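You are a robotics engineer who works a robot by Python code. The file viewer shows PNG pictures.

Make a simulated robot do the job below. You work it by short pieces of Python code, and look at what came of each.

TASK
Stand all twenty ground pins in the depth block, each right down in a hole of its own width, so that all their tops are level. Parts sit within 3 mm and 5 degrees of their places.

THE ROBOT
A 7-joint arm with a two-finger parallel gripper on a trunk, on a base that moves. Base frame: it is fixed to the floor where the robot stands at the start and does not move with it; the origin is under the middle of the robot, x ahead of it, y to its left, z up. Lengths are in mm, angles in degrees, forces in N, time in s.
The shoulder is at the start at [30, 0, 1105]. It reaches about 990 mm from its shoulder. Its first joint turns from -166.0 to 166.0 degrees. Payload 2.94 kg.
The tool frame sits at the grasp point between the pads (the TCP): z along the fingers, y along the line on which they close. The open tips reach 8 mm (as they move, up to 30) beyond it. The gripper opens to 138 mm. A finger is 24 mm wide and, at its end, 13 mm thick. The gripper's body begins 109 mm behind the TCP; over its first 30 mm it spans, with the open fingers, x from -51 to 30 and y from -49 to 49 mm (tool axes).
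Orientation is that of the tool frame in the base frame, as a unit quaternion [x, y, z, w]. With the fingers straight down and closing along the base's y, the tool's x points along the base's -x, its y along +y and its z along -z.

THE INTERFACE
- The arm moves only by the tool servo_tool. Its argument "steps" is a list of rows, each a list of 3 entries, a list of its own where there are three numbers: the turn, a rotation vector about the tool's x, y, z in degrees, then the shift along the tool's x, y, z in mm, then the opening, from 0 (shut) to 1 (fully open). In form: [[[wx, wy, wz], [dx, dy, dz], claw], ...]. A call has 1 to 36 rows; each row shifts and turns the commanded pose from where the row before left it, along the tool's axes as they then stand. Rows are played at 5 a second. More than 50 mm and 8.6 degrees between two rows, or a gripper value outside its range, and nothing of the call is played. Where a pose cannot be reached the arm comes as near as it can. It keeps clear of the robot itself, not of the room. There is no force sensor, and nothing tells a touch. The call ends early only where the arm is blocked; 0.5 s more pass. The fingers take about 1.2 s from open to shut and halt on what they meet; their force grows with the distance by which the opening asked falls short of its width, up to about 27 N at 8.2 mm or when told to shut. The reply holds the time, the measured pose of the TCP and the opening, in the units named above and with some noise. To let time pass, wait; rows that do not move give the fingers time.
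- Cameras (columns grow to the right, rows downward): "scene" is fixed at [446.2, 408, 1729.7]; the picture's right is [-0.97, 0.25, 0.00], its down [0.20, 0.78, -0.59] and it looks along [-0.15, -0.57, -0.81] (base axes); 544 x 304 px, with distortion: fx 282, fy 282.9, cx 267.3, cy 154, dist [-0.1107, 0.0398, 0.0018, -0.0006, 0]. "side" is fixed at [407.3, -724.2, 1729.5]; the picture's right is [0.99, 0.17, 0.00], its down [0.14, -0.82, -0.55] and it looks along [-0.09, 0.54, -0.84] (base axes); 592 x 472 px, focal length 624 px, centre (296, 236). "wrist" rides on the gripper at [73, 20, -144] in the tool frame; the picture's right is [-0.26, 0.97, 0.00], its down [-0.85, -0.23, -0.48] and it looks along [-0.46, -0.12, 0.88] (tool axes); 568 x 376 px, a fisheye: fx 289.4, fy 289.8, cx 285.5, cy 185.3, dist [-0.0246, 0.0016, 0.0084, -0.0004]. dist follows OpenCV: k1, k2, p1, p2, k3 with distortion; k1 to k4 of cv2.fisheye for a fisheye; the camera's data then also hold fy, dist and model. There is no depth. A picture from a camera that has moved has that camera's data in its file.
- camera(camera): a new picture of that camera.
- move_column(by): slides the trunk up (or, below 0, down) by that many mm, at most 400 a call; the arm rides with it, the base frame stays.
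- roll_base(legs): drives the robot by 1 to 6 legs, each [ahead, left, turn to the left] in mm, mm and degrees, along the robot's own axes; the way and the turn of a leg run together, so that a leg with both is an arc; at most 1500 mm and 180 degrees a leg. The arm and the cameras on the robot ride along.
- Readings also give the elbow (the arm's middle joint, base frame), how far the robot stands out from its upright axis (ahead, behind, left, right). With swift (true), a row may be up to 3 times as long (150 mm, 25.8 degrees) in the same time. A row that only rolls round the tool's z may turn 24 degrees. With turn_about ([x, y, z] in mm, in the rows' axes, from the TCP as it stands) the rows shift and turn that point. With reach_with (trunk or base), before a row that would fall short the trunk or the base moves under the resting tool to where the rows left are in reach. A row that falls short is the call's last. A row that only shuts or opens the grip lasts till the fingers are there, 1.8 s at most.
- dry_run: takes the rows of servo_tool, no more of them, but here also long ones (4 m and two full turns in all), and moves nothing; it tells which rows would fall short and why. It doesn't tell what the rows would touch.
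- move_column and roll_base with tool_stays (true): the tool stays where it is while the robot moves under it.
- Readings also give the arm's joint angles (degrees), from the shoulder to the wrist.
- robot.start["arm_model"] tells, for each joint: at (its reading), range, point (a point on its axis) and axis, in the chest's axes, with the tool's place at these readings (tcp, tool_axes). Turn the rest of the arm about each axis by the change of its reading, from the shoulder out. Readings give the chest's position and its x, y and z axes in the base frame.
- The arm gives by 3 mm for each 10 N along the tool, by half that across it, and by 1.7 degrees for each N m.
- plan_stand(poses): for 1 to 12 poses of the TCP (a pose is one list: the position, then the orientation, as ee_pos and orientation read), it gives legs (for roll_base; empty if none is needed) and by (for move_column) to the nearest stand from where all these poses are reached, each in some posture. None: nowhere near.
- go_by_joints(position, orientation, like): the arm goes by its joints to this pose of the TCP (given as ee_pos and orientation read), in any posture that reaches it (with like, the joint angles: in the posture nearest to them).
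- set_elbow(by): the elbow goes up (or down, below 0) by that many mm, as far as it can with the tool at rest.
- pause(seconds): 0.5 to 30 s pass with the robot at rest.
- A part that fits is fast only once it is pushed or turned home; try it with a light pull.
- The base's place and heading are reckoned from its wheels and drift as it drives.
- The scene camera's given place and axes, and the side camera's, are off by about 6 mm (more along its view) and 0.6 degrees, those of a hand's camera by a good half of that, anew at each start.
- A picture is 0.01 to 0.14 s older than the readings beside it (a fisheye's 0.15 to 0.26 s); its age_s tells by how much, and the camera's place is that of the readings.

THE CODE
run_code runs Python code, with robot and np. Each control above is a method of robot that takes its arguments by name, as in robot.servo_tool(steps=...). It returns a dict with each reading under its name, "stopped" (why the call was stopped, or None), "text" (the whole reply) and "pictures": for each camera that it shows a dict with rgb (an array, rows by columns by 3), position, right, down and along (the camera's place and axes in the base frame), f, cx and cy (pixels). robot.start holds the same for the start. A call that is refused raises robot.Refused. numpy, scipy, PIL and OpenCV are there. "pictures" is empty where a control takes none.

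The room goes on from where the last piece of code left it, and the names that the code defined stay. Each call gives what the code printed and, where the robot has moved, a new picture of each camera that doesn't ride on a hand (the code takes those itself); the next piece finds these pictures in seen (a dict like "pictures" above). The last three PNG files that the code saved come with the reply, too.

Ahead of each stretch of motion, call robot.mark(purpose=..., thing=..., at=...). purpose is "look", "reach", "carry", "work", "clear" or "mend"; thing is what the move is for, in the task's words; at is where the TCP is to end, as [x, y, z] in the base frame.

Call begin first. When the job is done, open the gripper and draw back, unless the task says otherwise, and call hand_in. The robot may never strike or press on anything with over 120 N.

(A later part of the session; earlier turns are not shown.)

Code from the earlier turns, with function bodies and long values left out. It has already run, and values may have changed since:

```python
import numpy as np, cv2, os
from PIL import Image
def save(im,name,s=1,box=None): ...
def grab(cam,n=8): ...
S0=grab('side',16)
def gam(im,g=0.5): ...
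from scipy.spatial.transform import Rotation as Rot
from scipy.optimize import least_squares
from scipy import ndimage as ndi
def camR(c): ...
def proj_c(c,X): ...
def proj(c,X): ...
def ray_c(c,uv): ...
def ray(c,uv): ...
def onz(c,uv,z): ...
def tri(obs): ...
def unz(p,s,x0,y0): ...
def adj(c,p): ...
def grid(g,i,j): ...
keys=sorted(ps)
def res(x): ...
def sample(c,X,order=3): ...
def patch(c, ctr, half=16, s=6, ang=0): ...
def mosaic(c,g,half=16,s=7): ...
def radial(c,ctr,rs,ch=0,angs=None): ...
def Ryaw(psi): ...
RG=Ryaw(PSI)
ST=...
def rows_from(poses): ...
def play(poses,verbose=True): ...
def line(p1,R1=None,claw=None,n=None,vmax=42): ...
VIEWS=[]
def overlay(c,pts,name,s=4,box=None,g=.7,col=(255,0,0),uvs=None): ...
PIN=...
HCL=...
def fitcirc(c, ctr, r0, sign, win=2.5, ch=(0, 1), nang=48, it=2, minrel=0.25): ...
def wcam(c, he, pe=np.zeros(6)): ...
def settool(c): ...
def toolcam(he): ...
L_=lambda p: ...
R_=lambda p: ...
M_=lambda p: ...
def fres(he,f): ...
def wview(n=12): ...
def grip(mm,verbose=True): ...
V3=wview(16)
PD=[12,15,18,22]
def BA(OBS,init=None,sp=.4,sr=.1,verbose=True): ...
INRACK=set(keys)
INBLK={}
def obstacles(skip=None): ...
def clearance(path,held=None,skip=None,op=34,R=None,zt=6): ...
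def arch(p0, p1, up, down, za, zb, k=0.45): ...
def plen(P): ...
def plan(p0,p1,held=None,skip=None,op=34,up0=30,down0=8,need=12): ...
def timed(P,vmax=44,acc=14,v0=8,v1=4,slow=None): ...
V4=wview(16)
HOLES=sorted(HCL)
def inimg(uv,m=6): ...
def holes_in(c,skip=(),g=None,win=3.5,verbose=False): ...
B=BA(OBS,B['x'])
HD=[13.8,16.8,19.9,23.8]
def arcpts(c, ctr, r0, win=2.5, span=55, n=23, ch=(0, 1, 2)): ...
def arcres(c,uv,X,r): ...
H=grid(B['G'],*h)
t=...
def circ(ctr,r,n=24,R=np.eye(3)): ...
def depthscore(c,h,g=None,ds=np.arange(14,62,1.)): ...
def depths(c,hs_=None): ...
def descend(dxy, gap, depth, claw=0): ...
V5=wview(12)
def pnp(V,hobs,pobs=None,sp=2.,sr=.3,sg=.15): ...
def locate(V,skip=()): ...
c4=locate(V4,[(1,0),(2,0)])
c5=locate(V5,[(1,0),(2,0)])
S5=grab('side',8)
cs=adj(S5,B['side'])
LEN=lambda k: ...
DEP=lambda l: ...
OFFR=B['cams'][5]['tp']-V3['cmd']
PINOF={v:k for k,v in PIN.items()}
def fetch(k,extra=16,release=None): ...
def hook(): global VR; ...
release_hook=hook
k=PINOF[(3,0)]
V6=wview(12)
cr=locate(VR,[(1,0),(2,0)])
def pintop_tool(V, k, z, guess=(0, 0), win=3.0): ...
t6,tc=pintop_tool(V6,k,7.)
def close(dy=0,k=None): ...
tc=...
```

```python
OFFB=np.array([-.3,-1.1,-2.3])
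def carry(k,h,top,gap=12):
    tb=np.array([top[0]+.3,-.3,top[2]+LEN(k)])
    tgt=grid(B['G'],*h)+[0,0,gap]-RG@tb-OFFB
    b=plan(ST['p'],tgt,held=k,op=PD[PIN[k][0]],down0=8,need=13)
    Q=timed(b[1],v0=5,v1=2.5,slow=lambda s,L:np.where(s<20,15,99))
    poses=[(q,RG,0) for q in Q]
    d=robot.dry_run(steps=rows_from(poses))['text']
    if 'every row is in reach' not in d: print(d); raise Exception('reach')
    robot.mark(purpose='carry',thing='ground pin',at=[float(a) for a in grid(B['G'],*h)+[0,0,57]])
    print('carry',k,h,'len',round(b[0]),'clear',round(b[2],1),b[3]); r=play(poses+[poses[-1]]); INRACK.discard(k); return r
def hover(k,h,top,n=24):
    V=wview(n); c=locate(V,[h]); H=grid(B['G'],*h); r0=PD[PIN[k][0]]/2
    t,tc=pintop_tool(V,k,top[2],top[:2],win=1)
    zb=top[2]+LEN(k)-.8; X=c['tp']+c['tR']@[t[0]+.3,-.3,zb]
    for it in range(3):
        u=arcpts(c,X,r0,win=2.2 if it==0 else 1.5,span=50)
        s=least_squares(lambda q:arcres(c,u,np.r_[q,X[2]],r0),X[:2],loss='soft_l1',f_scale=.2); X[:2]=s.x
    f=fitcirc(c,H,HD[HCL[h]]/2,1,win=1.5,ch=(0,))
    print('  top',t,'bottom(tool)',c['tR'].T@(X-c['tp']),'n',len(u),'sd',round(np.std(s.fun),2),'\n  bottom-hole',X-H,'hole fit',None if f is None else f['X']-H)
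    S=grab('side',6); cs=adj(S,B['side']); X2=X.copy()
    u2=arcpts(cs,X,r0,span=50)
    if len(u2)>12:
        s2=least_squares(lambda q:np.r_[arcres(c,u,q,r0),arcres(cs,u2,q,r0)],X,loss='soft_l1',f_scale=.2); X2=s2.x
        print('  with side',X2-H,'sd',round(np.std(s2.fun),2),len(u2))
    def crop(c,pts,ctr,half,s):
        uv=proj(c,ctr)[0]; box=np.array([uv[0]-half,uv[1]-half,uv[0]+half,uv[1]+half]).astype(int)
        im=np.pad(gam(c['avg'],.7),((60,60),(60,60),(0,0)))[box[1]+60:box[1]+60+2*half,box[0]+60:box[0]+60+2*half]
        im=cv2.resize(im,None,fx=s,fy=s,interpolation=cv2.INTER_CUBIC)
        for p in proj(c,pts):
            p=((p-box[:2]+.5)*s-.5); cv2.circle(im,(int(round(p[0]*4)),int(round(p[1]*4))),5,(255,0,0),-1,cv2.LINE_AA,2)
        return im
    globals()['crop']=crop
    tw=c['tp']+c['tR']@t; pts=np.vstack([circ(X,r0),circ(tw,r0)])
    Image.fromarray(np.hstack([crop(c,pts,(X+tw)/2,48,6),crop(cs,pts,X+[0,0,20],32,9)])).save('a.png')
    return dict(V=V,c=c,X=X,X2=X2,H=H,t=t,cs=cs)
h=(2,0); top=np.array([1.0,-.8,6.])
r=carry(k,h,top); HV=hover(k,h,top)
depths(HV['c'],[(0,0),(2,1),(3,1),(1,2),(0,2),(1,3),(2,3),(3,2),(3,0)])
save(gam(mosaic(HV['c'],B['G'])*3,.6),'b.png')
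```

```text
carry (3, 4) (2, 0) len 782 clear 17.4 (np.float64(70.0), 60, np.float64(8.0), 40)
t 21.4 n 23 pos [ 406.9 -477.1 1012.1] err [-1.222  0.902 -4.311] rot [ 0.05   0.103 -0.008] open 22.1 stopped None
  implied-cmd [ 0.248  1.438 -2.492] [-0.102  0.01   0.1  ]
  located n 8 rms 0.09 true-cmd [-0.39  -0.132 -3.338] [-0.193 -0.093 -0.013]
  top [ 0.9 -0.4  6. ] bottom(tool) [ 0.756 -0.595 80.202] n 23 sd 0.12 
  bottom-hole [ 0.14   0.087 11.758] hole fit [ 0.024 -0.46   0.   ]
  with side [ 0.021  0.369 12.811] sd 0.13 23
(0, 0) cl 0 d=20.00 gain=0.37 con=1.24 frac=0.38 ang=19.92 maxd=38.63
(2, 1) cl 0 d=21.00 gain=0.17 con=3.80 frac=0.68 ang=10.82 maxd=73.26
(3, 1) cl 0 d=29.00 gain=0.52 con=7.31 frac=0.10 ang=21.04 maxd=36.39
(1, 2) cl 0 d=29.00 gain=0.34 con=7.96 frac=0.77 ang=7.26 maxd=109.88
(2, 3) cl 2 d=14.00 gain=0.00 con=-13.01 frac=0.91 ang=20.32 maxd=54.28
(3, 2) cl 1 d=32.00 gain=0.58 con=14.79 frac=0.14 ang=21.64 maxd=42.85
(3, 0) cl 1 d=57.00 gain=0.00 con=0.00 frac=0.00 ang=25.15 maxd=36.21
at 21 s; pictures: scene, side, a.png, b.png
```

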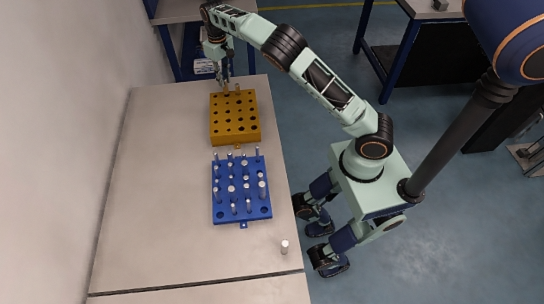

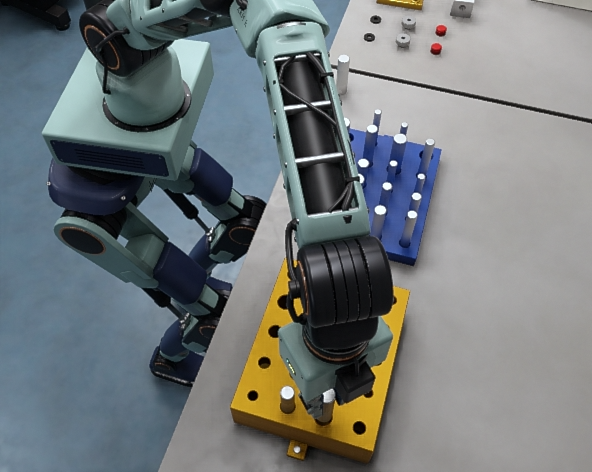

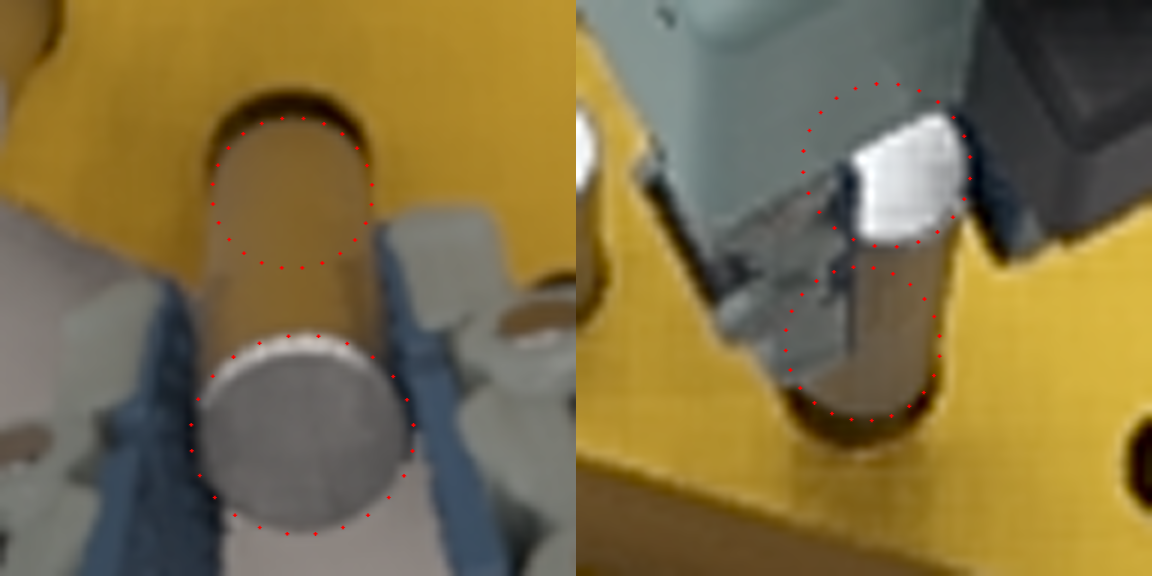

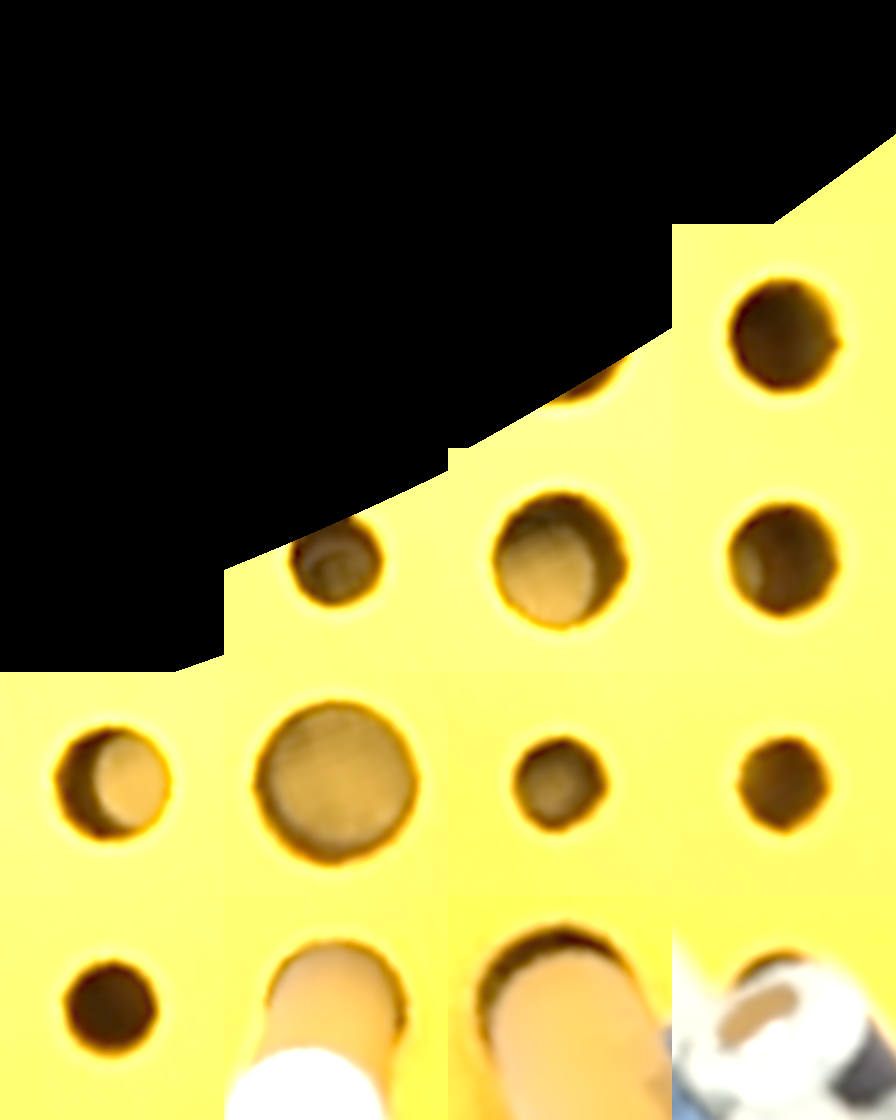

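```python
def insert(HV,k,h,lev=None,use=None):
    lev=PIN[k][1] if lev is None else lev
    X=HV['X'] if use is None else use; d=(HV['H']-X)[:2]; gap=X[2]-HV['H'][2]-.8
    robot.mark(purpose='carry',thing='ground pin',at=[float(a) for a in HV['H']+[0,0,57]])
    r=play(descend(d,gap,DEP(lev)+.2))
    V=wview(8); c=locate(V,[h]); t,tc=pintop_tool(V,k,HV['t'][2],HV['t'][:2],win=1)
    tw=c['tp']+c['tR']@t-HV['H']; print('  top in hand',t,'was',HV['t'],'top over hole',tw)
    ok=(not r['stopped']) and np.abs(t-HV['t']).max()<1.0 and 50<tw[2]<55.5
    if ok: INBLK[h]=k
    else: save(gam(V['avg'],.7),'c.png',4,(160,0,460,280))
    return ok
TOPS={}
def hook():
    global VR
    VR=wview(8); h=list(INBLK)[-1]; k=INBLK[h]; c=locate(VR,[h]); H=grid(B['G'],*h)
    t,tc=pintop_tool(VR,k,5.5,(0,-.4),win=2); uv=proj(tc,t)[0]; d=ray(c,uv)[0]
    s=((H-c['position'])[:2]@d[:2])/(d[:2]@d[:2]); P_=c['position']+s*d-H; TOPS[h]=P_
    print('  released',h,'top',P_)
release_hook=hook
def atpin(k,z=6.5):
    V=wview(10); t,tc=pintop_tool(V,k,z); print('  pin in open hand',t)
    overlay(tc,circ(t,PD[PIN[k][0]]/2),'a.png',3,(160,0,460,280)); return t
if insert(HV,k,h,use=(HV['X']+HV['X2'])/2):
    rel=PD[PIN[k][0]]+13; k=PINOF[(1,2)]; r=fetch(k,release=rel); t=atpin(k)
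```

```text
t 23.1 n 7 pos [ 407.2 -476.8  979.4] err [-0.841  1.431 -1.327] rot [ 0.05   0.103 -0.008] open 22.1 stopped None
  implied-cmd [-0.328  0.044 -0.506] [-0.035  0.041  0.117]
  located n 8 rms 0.11 true-cmd [-0.31   0.184  0.511] [-0.295 -0.114 -0.02 ]
  top in hand [ 1.  -0.8  6. ] was [ 0.9 -0.4  6. ] top over hole [-0.29   0.481 54.122]
  implied-cmd [-0.147  1.507 -0.263] [-0.084  0.076  0.091]
  located n 7 rms 0.1 true-cmd [ 0.405  1.011 -1.135] [-0.106 -0.001  0.012]
  released (2, 0) top [-0.03  -0.013 51.602]
fetch (2, 1) len 480 clear 19.4 (np.float64(40.0), 30, np.float64(40.0), 25)
t 27.3 n 16 pos [ 449.6 -109.2  958.8] err [-4.285  2.067 -1.285] rot [ 0.05   0.103 -0.008] open 31.0 stopped None
  implied-cmd [-2.669  2.098 -0.92 ] [0.019 0.023 0.083]
  pin in open hand [-2.  -0.   6.5]
at 27 s; pictures: scene, side, a.png
```

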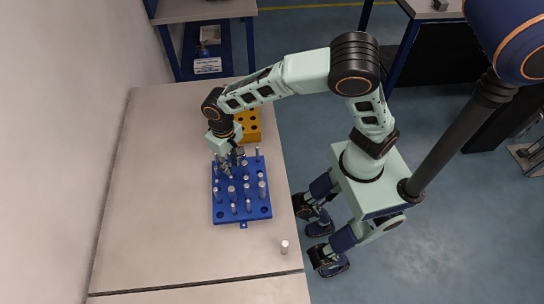

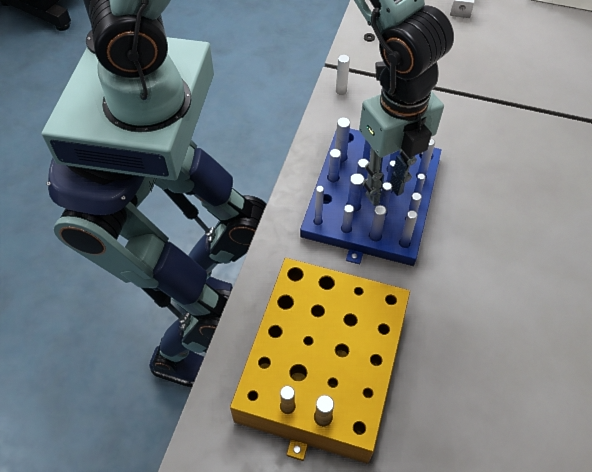

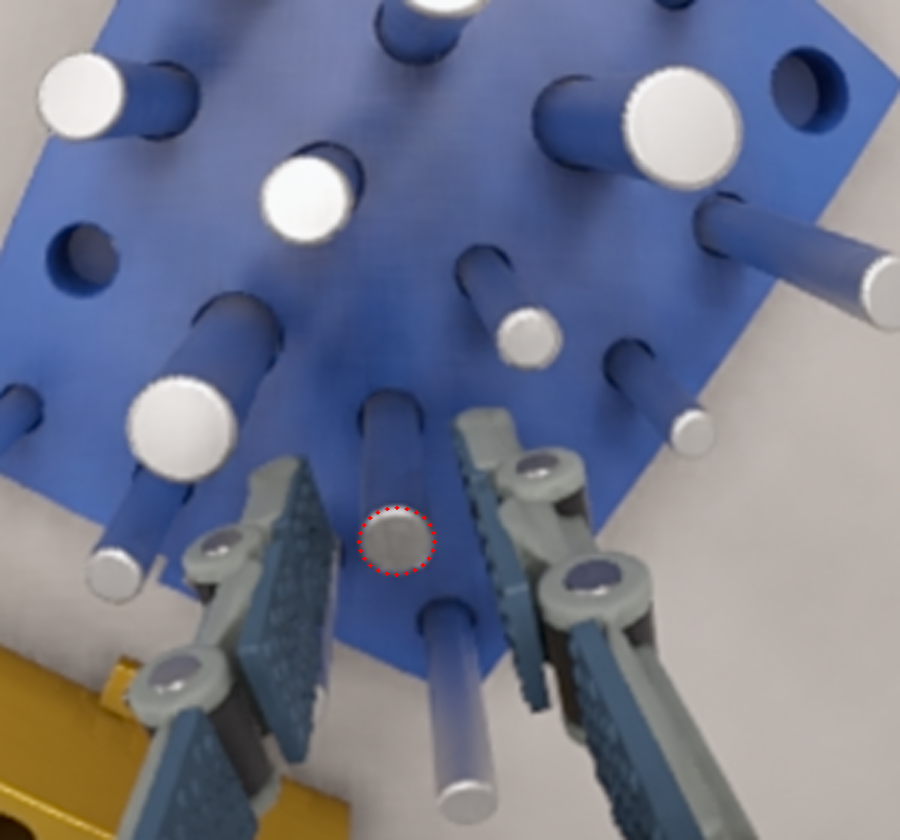

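```python
def locate_rack(V,skip=()):
    c=wcam(V,B['he']); tc=toolcam(B['he'])
    for it,win in enumerate((4,1.6)):
        obs=[]
        for q in keys:
            if q in skip: continue
            if q in INRACK: X=B['T'][q]; f_=lambda:fitcirc(c,X,PD[PIN[q][0]]/2-.4,-1,win=win,it=3); d0=PD[PIN[q][0]]-.8
            else: continue
            if not inimg(proj(c,X)[0],14) or proj(c,X)[0][1]>270: continue
            f=f_()
            if f and f['frac']>.7 and abs(2*f['r']-d0)<1.4: obs.append((X,f['uv']))
        for q in keys:
            if q in INRACK and q not in((0,4),(3,4)): continue
            X=grid(B['GR'],*q)
            if not inimg(proj(c,X)[0],14) or proj(c,X)[0][1]>270: continue
            f=fitcirc(c,X,PD[PIN[q][0]]/2+1,1,win=win,it=3,ch=(2,))
            if f and f['frac']>.75 and abs(2*f['r']-PD[PIN[q][0]]-2)<1.6: obs.append((X,f['uv']))
        if len(obs)<2: print('  rack: few marks'); c['n']=len(obs); return c
        c=pnp(V,{},obs,sg=.4,sp=1.5,sr=.15)
    print('  rack n',c['n'],'rms',round(c['rms'],2),'true-cmd',c['tp']-V['cmd'],np.degrees(Rot.from_matrix(c['tR']@V['cmdR'].T).as_rotvec()))
    return c
def grasp(k,t):
    close(t[1]+.5,k); op=ST['last']['opening']
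    assert abs(op-PD[PIN[k][0]])<1.2,('width',op)
    V=wview(10); c=locate_rack(V,[k]); z=(c['tR'].T@(B['T'][k]-c['tp']))
    print('  model top in hand',z)
    top,tc=pintop_tool(V,k,z[2],(t[0],-.5),win=1); print('  top',top); return top
h=(3,0); top=grasp(k,t); OFFB=np.array([-.4,0,-2.6])
r=carry(k,h,top); HV=hover(k,h,top,n=40)
depths(HV['c'],[(2,1),(3,1),(1,2),(3,2),(3,3)])
def holeviews(cs_,hs_,name,gain=6):
    rows=[]
    for c in cs_:
        rows.append(np.hstack([patch(c,grid(B['G'],*h),14,8) for h in hs_]))
    save(gam(np.vstack(rows)*gain,.9),name)
holeviews([HV['c']],[(2,1),(3,1),(1,2),(2,2),(3,2)],'b.png',5)
```

```text
t 28.1 n 1 pos [ 450.1 -109.4  959.9] err [-3.785  1.867 -0.185] rot [ 0.05   0.103 -0.008] open 15.4 stopped None
  implied-cmd [-2.612  1.741  0.327] [-0.029  0.046  0.012]
  rack n 7 rms 0.27 true-cmd [-1.923  1.    -1.272] [0.023 0.069 0.056]
  model top in hand [-2.728 -0.277  6.214]
  top [-2.9   -0.     6.214]
carry (2, 1) (3, 0) len 484 clear 17.3 (np.float64(60.0), 60, np.float64(8.0), 25)
t 31.6 n 16 pos [ 450.8 -479.7 1031.6] err [-2.737  2.434 -1.326] rot [ 0.103 -0.05  -0.008] open 15.4 stopped None
  implied-cmd [-0.479  2.048  0.625] [-0.031 -0.026  0.098]
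  located n 7 rms 0.07 true-cmd [-1.563  0.528  0.424] [ 0.001 -0.174 -0.046]
  top [-3.    -0.4    6.214] bottom(tool) [-3.187 -0.597 96.414] n 23 sd 0.09 
  bottom-hole [-0.747 -0.118 15.828] hole fit [ 0.02  -0.306  0.   ]
  with side [-0.986  0.283 17.353] sd 0.17 23
(2, 1) cl 0 d=25.00 gain=0.64 con=4.46 frac=0.88 ang=4.51 maxd=177.31
(3, 1) cl 0 d=20.00 gain=0.04 con=1.93 frac=0.71 ang=10.89 maxd=72.79
(3, 2) cl 1 d=31.00 gain=0.37 con=18.20 frac=0.54 ang=11.65 maxd=82.44
(3, 3) cl 1 d=61.00 gain=0.33 con=10868.85 frac=0.00 ang=18.91 maxd=49.61
at 32 s; pictures: scene, side, a.png, b.png
```

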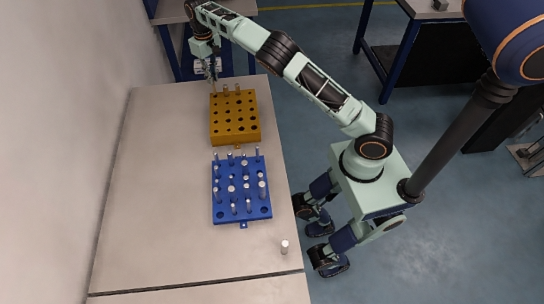

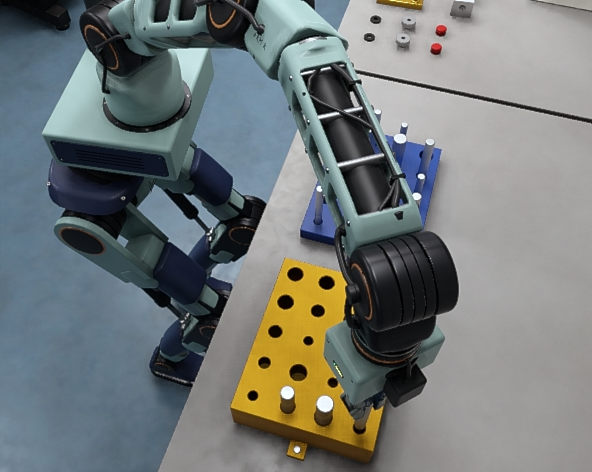

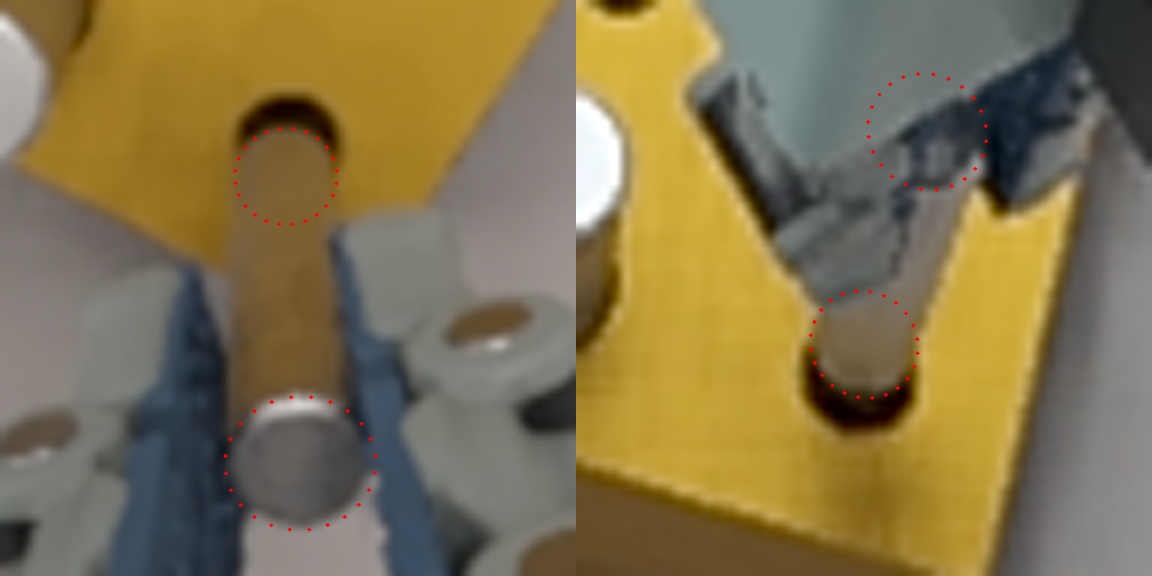

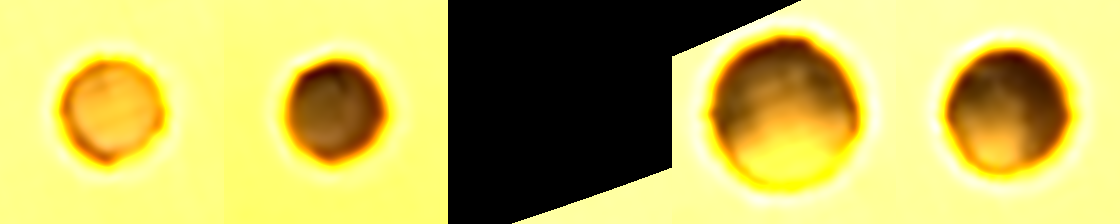

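```python
def floorpic(c,h,s=14,half=None,marks=True):
    H=grid(B['G'],*h); R=HD[HCL[h]]/2+.1; half=half or 13; C=c['position']; v=(H-C)[:2]/(C[2]-H[2]); ang=np.degrees(np.arctan2(v[1],v[0]))
    p=patch(c,H,half,s,ang); n=p.shape[0]; u=(np.arange(n)+.5)/s-half; xx,yy=np.meshgrid(u,-u); m=np.hypot(xx,yy)<R-2.
    I=p[...,1]+p[...,2]+p[...,0]*.5; lo,hi=np.percentile(I[m],1),np.percentile(I[m],99.5)
    im=np.repeat(np.clip((I-lo)/(hi-lo+1e-6)*220+15,0,255)[...,None],3,-1).astype(np.uint8).copy()
    t=np.linalg.norm(v); Hh=C[2]-H[2]
    for l in range(5):
        d=DEP(l)-.5; k=Hh/(Hh+d); x=(R-t*d)*k   # far edge of the floor as seen in the top plane
        for y0,y1 in((0,int((half-R)*s)),(int((half+R)*s),n)): cv2.line(im,(int((x+half)*s),y0),(int((x+half)*s),y1),(255,0,0),1)
        cv2.putText(im,str(l),(int((x+half)*s)-4,14+12*(l%2)),0,.45,(0,0,255),1)
        cv2.circle(im,(int((x+half)*s),n//2),2,(255,0,0),-1)
    cv2.putText(im,f'{h} {np.degrees(np.arctan(t)):.0f}deg {lo:.0f}-{hi:.0f}',(4,n-8),0,.5,(0,110,0),1)
    return im
def floors(lst,name,ncol=3):
    ims=[floorpic(c,h) for c,h in lst]
    while len(ims)%ncol: ims.append(ims[0]*0)
    Image.fromarray(np.vstack([np.hstack(ims[i:i+ncol]) for i in range(0,len(ims),ncol)])).save(name)
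cH2=locate(VIEWS[[i for i,v in enumerate(VIEWS) if abs(v['cmd'][2]-1016.4)<1][0]],[(2,0)])
cS=adj(S0,B['side'])
floors([(HV['c'],(3,1)),(cH2,(3,1)),(cS,(3,1)),(c4,(1,2)),(c5,(1,2)),(cH2,(1,2)),(c4,(0,0)),(cS,(0,0)),(c4,(2,1)),(HV['c'],(3,2)),(c4,(2,3)),(c4,(0,2))],'b.png')
```

```text
located n 8 rms 0.09 true-cmd [-0.39  -0.132 -3.338] [-0.193 -0.093 -0.013]
at 32 s; pictures: b.png
```

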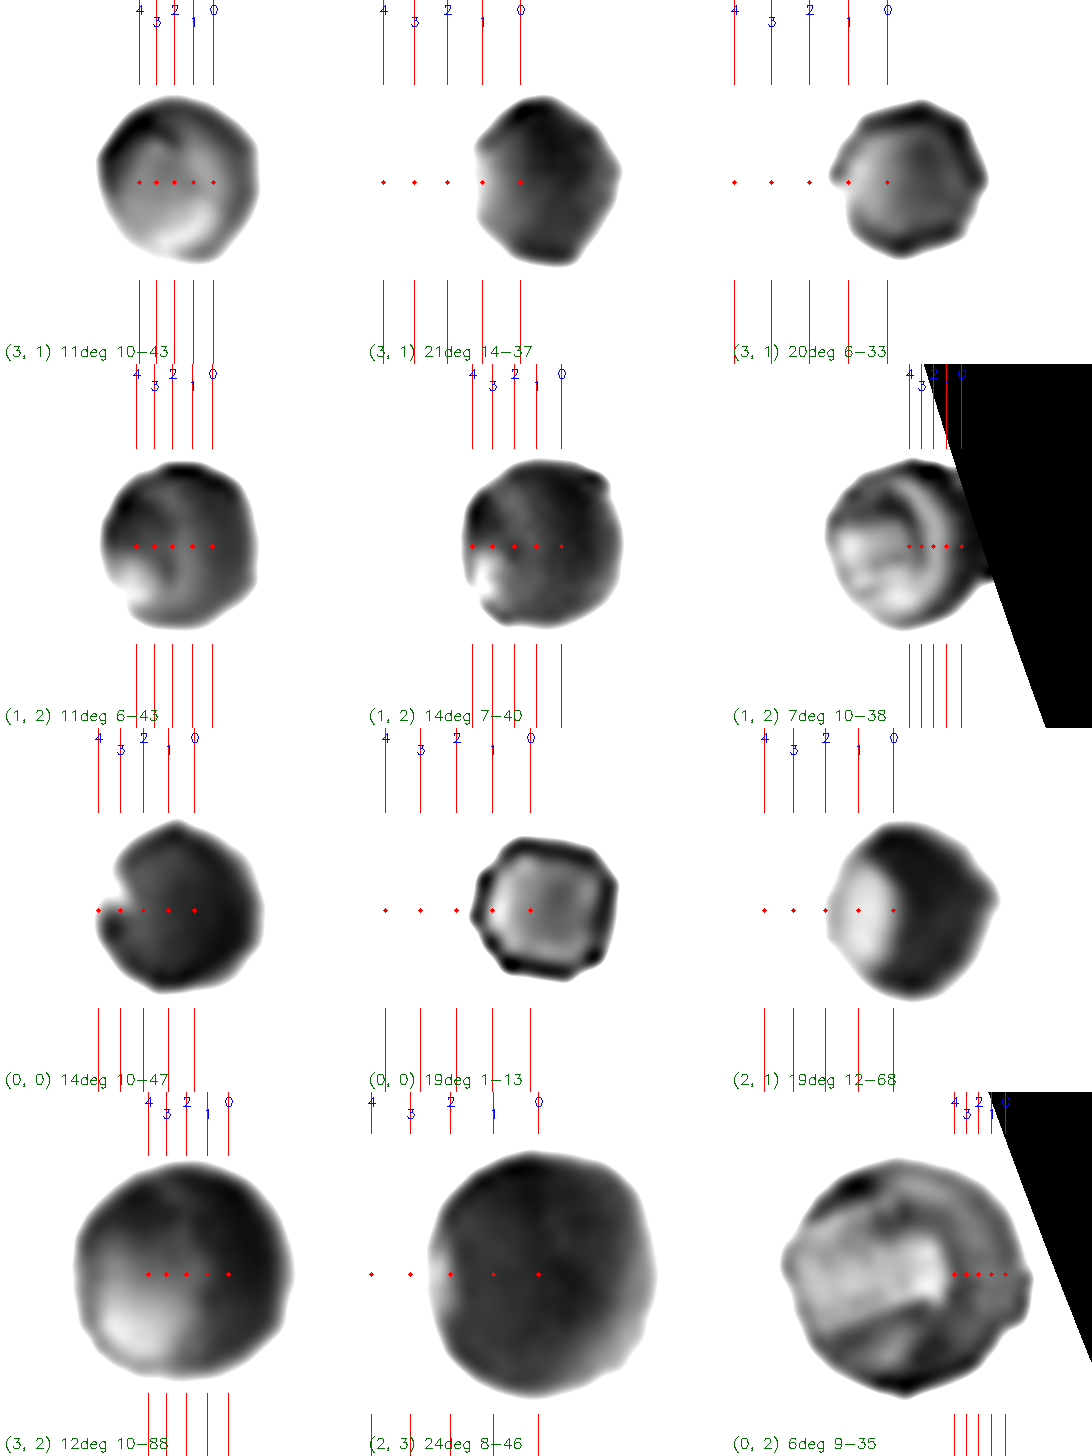

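```python
def floorpic(c,h,s=11,half=13,mode='rgb'):
    H=grid(B['G'],*h); R=HD[HCL[h]]/2+.1; C=c['position']; v=(H-C)[:2]/(C[2]-H[2]); ang=np.degrees(np.arctan2(v[1],v[0]))
    p=patch(c,H,half,s,ang); n=p.shape[0]; u=(np.arange(n)+.5)/s-half; xx,yy=np.meshgrid(u,-u); m=np.hypot(xx,yy)<R-2.
    if mode=='rgb': hi=np.percentile(p[m][:,0],97); lo=0; im=np.clip(p/hi*200,0,255).astype(np.uint8).copy()
    else:
        I=p@np.array(mode); lo,hi=np.percentile(I[m],1),np.percentile(I[m],99); im=np.repeat(np.clip((I-lo)/(hi-lo+1e-6)*220+15,0,255)[...,None],3,-1).astype(np.uint8).copy()
    t=np.linalg.norm(v); Hh=C[2]-H[2]
    for l in range(5):
        d=DEP(l)-.5; k=Hh/(Hh+d); x=(R-t*d)*k
        cv2.putText(im,str(l),(int((x+half)*s)-4,14),0,.4,(0,0,255),1)
        cv2.circle(im,(int((x+half)*s),n//2),1,(255,0,0),-1)
    cv2.putText(im,f'{h} {np.degrees(np.arctan(t)):.0f}deg {lo:.0f}-{hi:.0f}',(4,n-8),0,.5,(0,110,0),1)
    return im
def floors(lst,name,ncol=4,mode='rgb'):
    ims=[floorpic(c,h,mode=mode) for c,h in lst]
    while len(ims)%ncol: ims.append(ims[0]*0)
    Image.fromarray(np.vstack([np.hstack(ims[i:i+ncol]) for i in range(0,len(ims),ncol)])).save(name)
cH3=HV['c']
lst=[(c4,(0,1)),(c4,(1,1)),(cH2,(1,1)),(cH2,(2,1)),(cH3,(2,1)),(cH3,(3,2)),(c4,(0,2)),(c5,(0,2)),(cH3,(3,1)),(cH2,(3,1)),(c4,(0,0)),(cS,(3,1)),(c4,(1,2)),(c5,(1,2)),(cH2,(1,2)),(cr,(1,2))]
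floors(lst,'a.png'); floors(lst,'b.png',mode=(0,0,1))
```

```text
at 32 s; pictures: a.png, b.png
```

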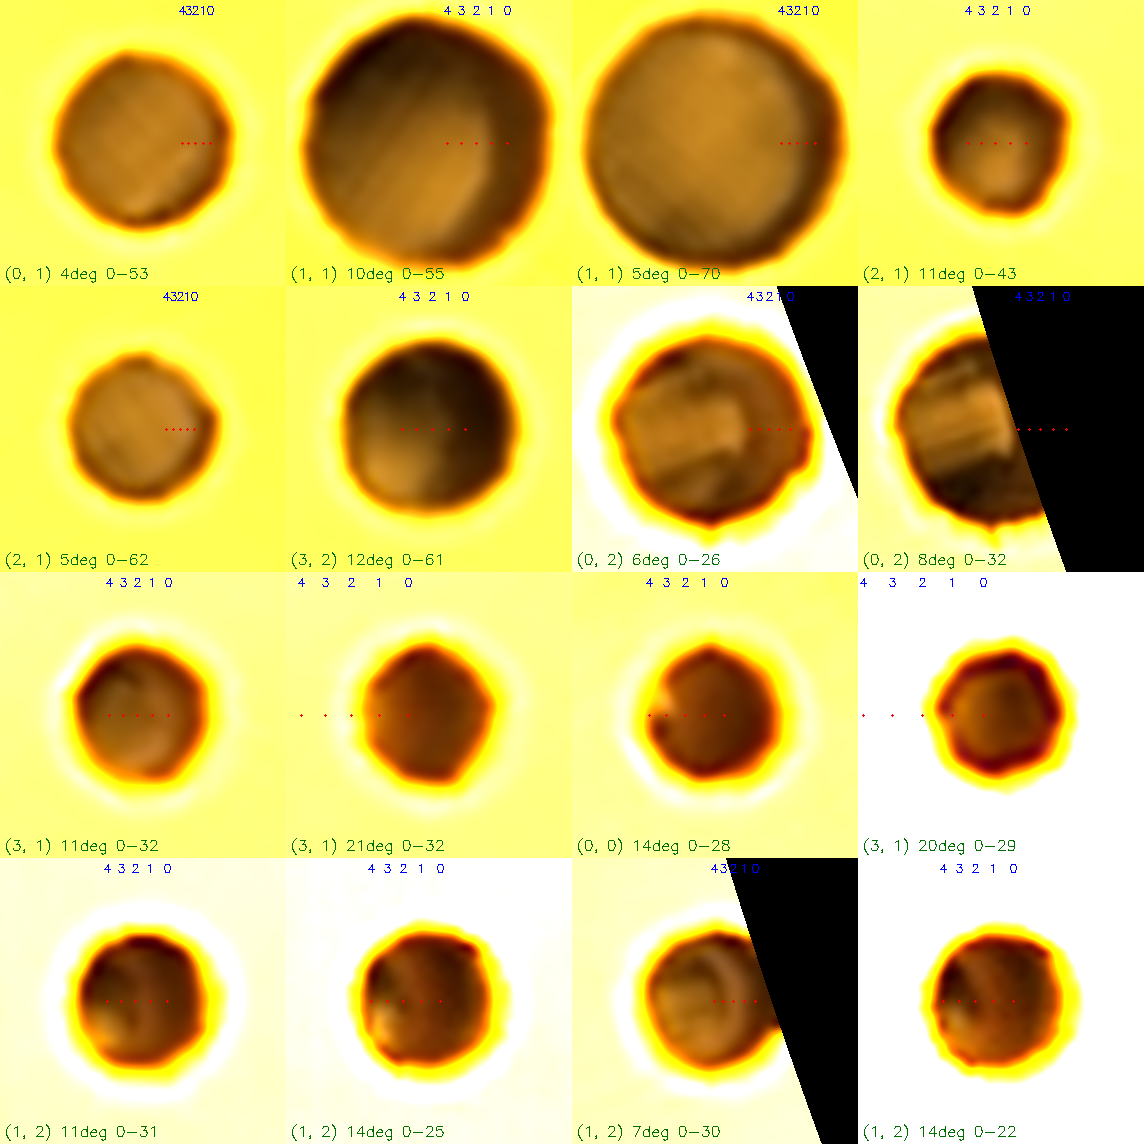

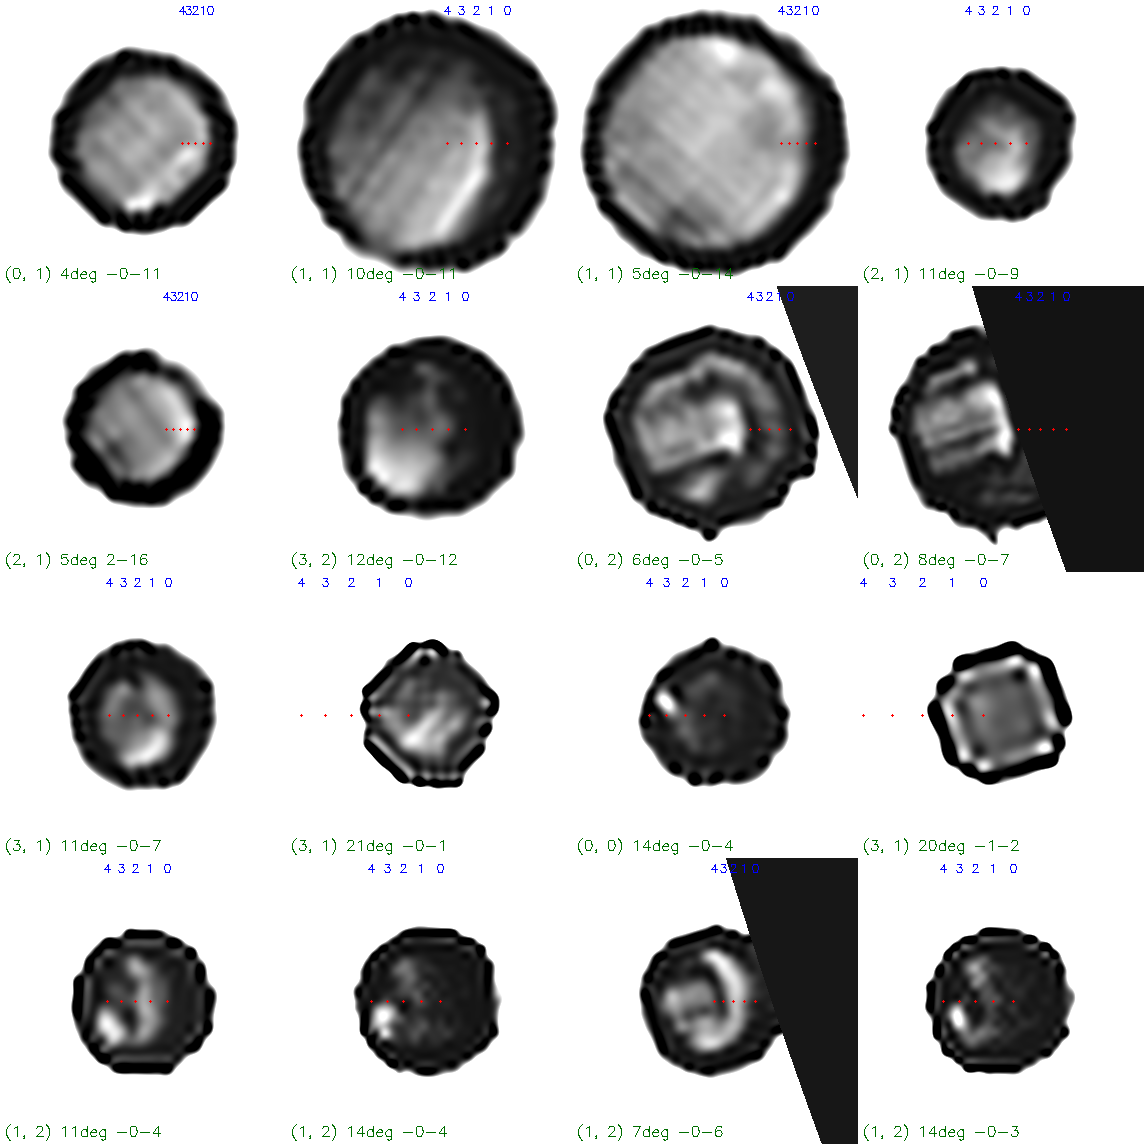

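```python
def insert(HV,k,h,lev=None,use=None,n=8):
    lev=PIN[k][1] if lev is None else lev
    X=HV['X'] if use is None else use; d=(HV['H']-X)[:2]; c=HV['c']
    ztop=(c['tp']+c['tR']@HV['t']-HV['H'])[2]; gap=ztop-LEN(k); total=ztop-51.0-8*(PIN[k][1]-lev)
    robot.mark(purpose='carry',thing='ground pin',at=[float(a) for a in HV['H']+[0,0,57]])
    r=play(descend(d,gap,total-gap))
    V=wview(n); c=locate(V,[h]); t,tc=pintop_tool(V,k,HV['t'][2],HV['t'][:2],win=1); CV.append(c)
    tw=c['tp']+c['tR']@t-HV['H']; print('  top in hand',t,'was',HV['t'],'top over hole',tw)
    ok=(not r['stopped']) and np.abs(t-HV['t']).max()<1.0 and 50<tw[2]<55.5
    if ok: INBLK[h]=k
    else: save(gam(V['avg'],.7),'c.png',4,(160,0,460,280))
    return ok
CV=[c4,c5,cr,cH2,cH3]
def hook():
    global VR,OFFB,OFFR
    VR=wview(NREL); h=list(INBLK)[-1]; k=INBLK[h]; c=locate(VR,[h]); H=grid(B['G'],*h); CV.append(c)
    t,tc=pintop_tool(VR,k,5.5,(0,-.4),win=2); uv=proj(tc,t)[0]; d=ray(c,uv)[0]
    s=((H-c['position'])[:2]@d[:2])/(d[:2]@d[:2]); P_=c['position']+s*d-H; TOPS[h]=P_
    print('  released',h,'top',P_)
release_hook=hook; NREL=32; OFFR=np.array([-1.3,.3,-1.3])
if insert(HV,k,h,use=(HV['X']+HV['X2'])/2,n=8):
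    rel=PD[PIN[k][0]]+13; k=PINOF[(1,0)]; r=fetch(k,release=rel); t=atpin(k)
lst=[(cH3,(3,1)),(CV[-2],(3,1)),(CV[-1],(3,1)),(CV[-1],(3,2))]
floors(lst,'b.png'); floors(lst,'c.png',mode=(0,.3,1))
```

```text
t 33.4 n 8 pos [ 451.6 -480.7  979.5] err [-2.803  1.516  1.603] rot [ 0.206 -0.101  0.249] open 15.4 stopped None
  implied-cmd [-0.573  0.926  2.042] [ 0.009 -0.098  0.09 ]
  located n 5 rms 0.09 true-cmd [-1.886  0.764  4.348] [ 0.026 -0.283 -0.025]
  top in hand [-2.9   -0.5    6.214] was [-3.    -0.4    6.214] top over hole [-0.564  0.324 54.925]
  implied-cmd [-2.233  1.89  -1.24 ] [ 0.008 -0.13   0.221]
  located n 5 rms 0.05 true-cmd [-2.944  0.613 -2.419] [ 0.031 -0.399  0.011]
  released (3, 0) top [ 0.21   0.108 49.875]
fetch (1, 0) len 444 clear 12.2 (np.float64(40.0), 30, np.float64(40.0), 25)
t 37.3 n 15 pos [ 398.7 -153.1  940.7] err [-2.427  1.1   -2.794] rot [0.101 0.206 0.095] open 31.1 stopped None
  implied-cmd [-2.009  2.076 -1.391] [0.041 0.093 0.063]
  pin in open hand [ 2.2 -0.6  6.5]
at 37 s; pictures: scene, side, a.png, b.png, c.png
```

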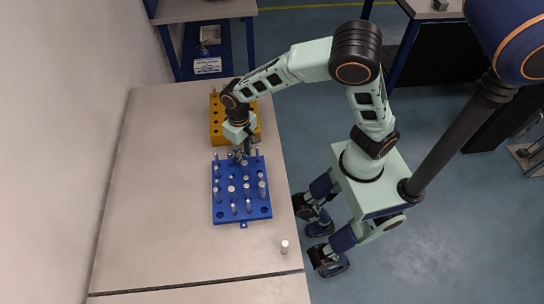

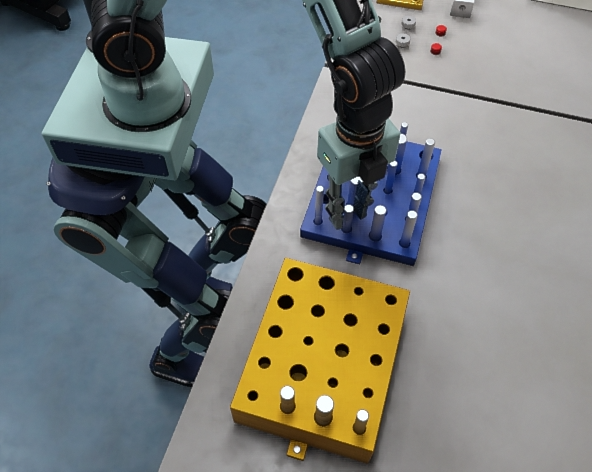

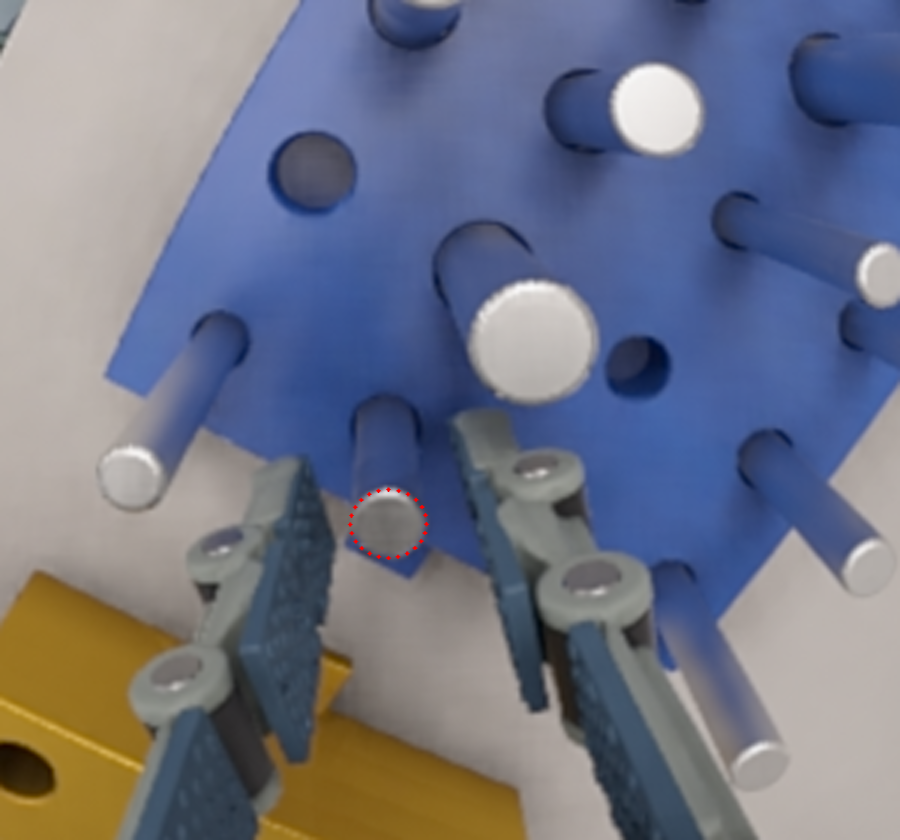

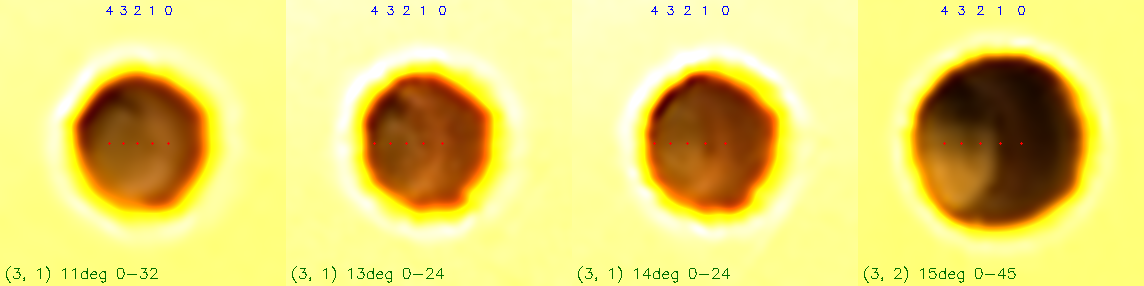

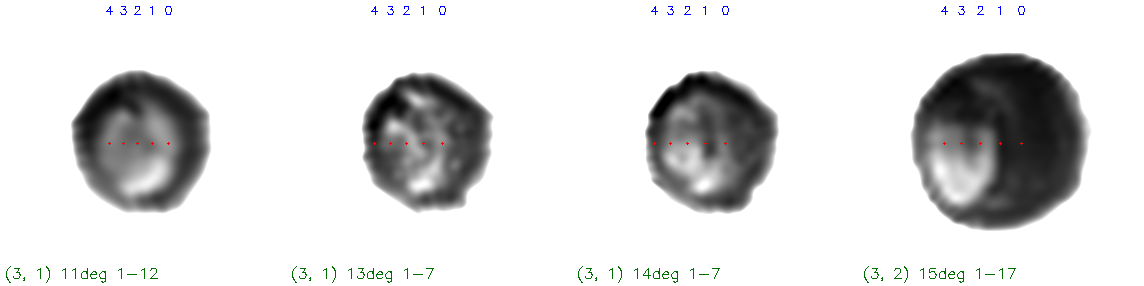

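```python
def insert(HV,k,h,lev=None,use=None,n=8):
    lev=PIN[k][1] if lev is None else lev
    X=HV['X'] if use is None else use; d=(HV['H']-X)[:2]; c=HV['c']
    lag=max(0,(c['tp']-HV['V']['cmd'])[2]+1.8)
    ztop=(c['tp']+c['tR']@HV['t']-HV['H'])[2]-lag; gap=ztop-LEN(k); total=ztop-51.0-8*(PIN[k][1]-lev)
    robot.mark(purpose='carry',thing='ground pin',at=[float(a) for a in HV['H']+[0,0,57]])
    r=play(descend(d,gap,total-gap))
    V=wview(n); c=locate(V,[h]); t,tc=pintop_tool(V,k,HV['t'][2],HV['t'][:2],win=1); CV.append(c)
    tw=c['tp']+c['tR']@t-HV['H']; print('  top in hand',t,'was',HV['t'],'top over hole',tw)
    ok=(not r['stopped']) and np.abs(t-HV['t']).max()<1.0 and 50<tw[2]<55.5
    if ok: INBLK[h]=k
    else: save(gam(V['avg'],.7),'c.png',4,(160,0,460,280))
    return ok
h=(0,1); top=grasp(k,t); OFFB=np.array([-1.,.3,-2.2])
r=carry(k,h,top); HV=hover(k,h,top,n=32); CV.append(HV['c'])
lst=[(HV['c'],q) for q in[(0,2),(0,3),(1,2),(1,3)]]
floors(lst,'b.png')
```

```text
t 38.1 n 1 pos [ 398.7 -153.1  941. ] err [-2.427  1.1   -2.494] rot [0.05  0.103 0.095] open 15.2 stopped None
  implied-cmd [-1.958  2.075 -1.06 ] [0.039 0.036 0.07 ]
  rack n 7 rms 0.25 true-cmd [-1.466  0.427 -2.992] [0.04  0.059 0.068]
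  model top in hand [-0.206 -0.346  3.808]
  top [-0.4    0.1    3.808]
carry (1, 0) (0, 1) len 356 clear 15.1 (np.float64(40.0), 30, np.float64(8.0), 25)
t 41.1 n 14 pos [ 317.1 -416.8 1013.2] err [-1.567  1.563 -0.919] rot [0.204 0.155 0.095] open 15.2 stopped None
  implied-cmd [-0.844  1.153  0.271] [0.076 0.037 0.116]
  located n 6 rms 0.14 true-cmd [-1.102  0.366  1.78 ] [0.038 0.154 0.089]
  top [-0.2   -0.1    3.808] bottom(tool) [-0.899 -0.411 78.006] n 23 sd 0.07 
  bottom-hole [ 0.092 -0.582 16.781] hole fit [0.092 0.128 0.   ]
  with side [ 0.326 -0.76  15.952] sd 0.14 23
at 41 s; pictures: scene, side, a.png, b.png
```

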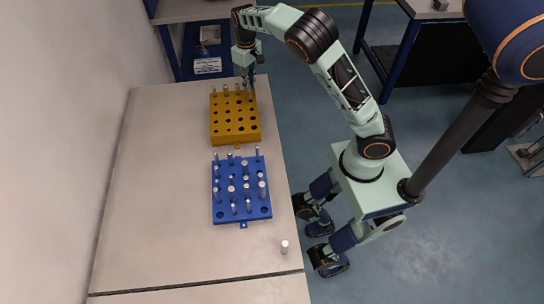

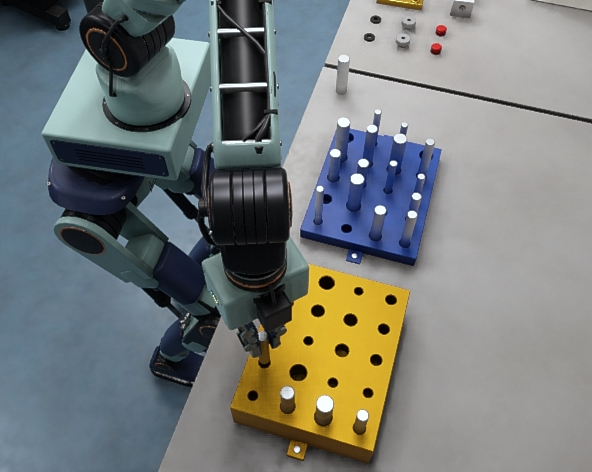

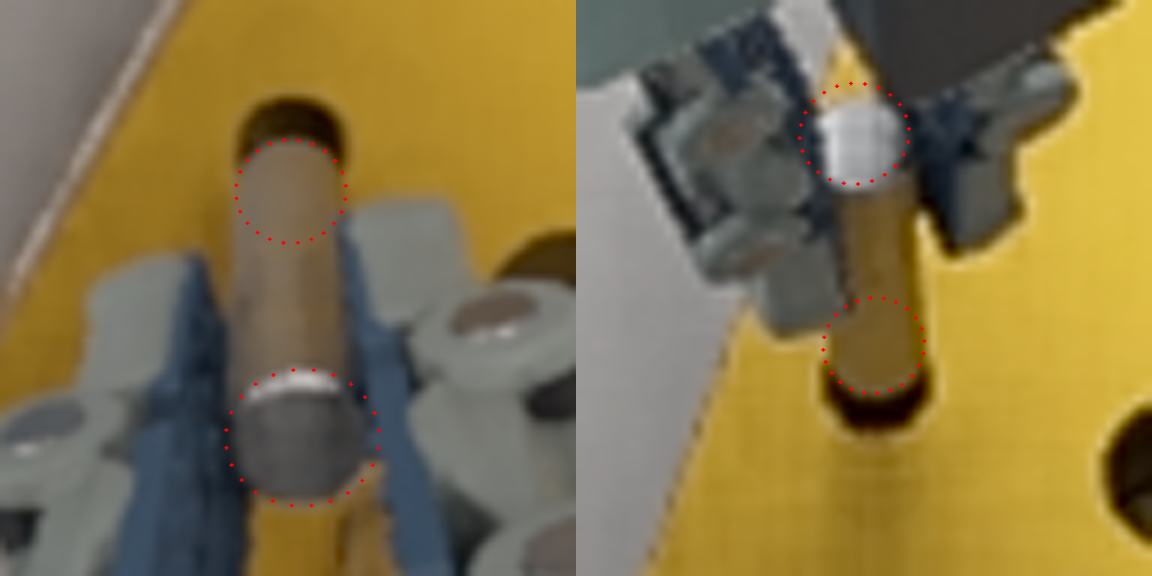

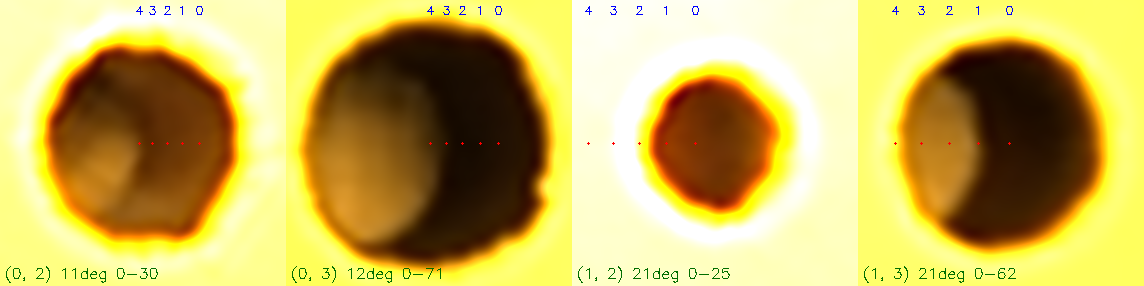

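```python
def carry(k,h,top,gap=11):
    tb=np.array([top[0]-.2,-.45,top[2]+LEN(k)])
    tgt=grid(B['G'],*h)+[0,0,gap]-RG@tb-OFFB
    b=plan(ST['p'],tgt,held=k,op=PD[PIN[k][0]],down0=8,need=13)
    Q=timed(b[1],v0=5,v1=1.2,slow=lambda s,L:np.minimum(np.where(s<20,15,99),1.2+1.3*(L-s)))
    poses=[(q,RG,0) for q in Q]
    d=robot.dry_run(steps=rows_from(poses))['text']
    if 'every row is in reach' not in d: print(d); raise Exception('reach')
    robot.mark(purpose='carry',thing='ground pin',at=[float(a) for a in grid(B['G'],*h)+[0,0,57]])
    print('carry',k,h,'len',round(b[0]),'clear',round(b[2],1),b[3],'last',np.diff(Q[-5:,2])); r=play(poses); INRACK.discard(k); return r
NREL=16; OFFR=np.array([-1.3,.3,-2.])
if insert(HV,k,h,n=8):
    rel=PD[PIN[k][0]]+13; k=PINOF[(3,1)]; r=fetch(k,extra=20,release=rel); t=atpin(k,z=8)
```

```text
t 42.6 n 7 pos [ 317.6 -417.1  977.8] err [-0.975  0.682  0.081] rot [0.101 0.206 0.095] open 15.2 stopped None
  implied-cmd [-0.534  0.84   1.097] [0.029 0.096 0.089]
  located n 4 rms 0.15 true-cmd [ 0.102 -0.678  2.156] [0.219 0.072 0.22 ]
  top in hand [-0.2   -0.1    3.808] was [-0.2   -0.1    3.808] top over hole [ 1.225 -0.338 54.955]
  implied-cmd [-0.133  1.687 -0.197] [0.007 0.136 0.091]
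  located n 3 rms 0.01 true-cmd [ 0.572 -0.395 -1.318] [-0.122  0.188 -0.022]
  released (0, 1) top [ 0.309  0.137 51.803]
fetch (0, 4) len 700 clear 13.5 (np.float64(30.0), 30, np.float64(40.0), 25)
t 47.9 n 20 pos [350.  182.3 944.4] err [-0.764  0.669 -1.976] rot [0.153 0.053 0.095] open 42.8 stopped None
  implied-cmd [ 1.238 -0.393 -0.44 ] [-0.05   0.049  0.042]
  pin in open hand [ 3.2 -3.9  8. ]
at 48 s; pictures: scene, side, a.png
```

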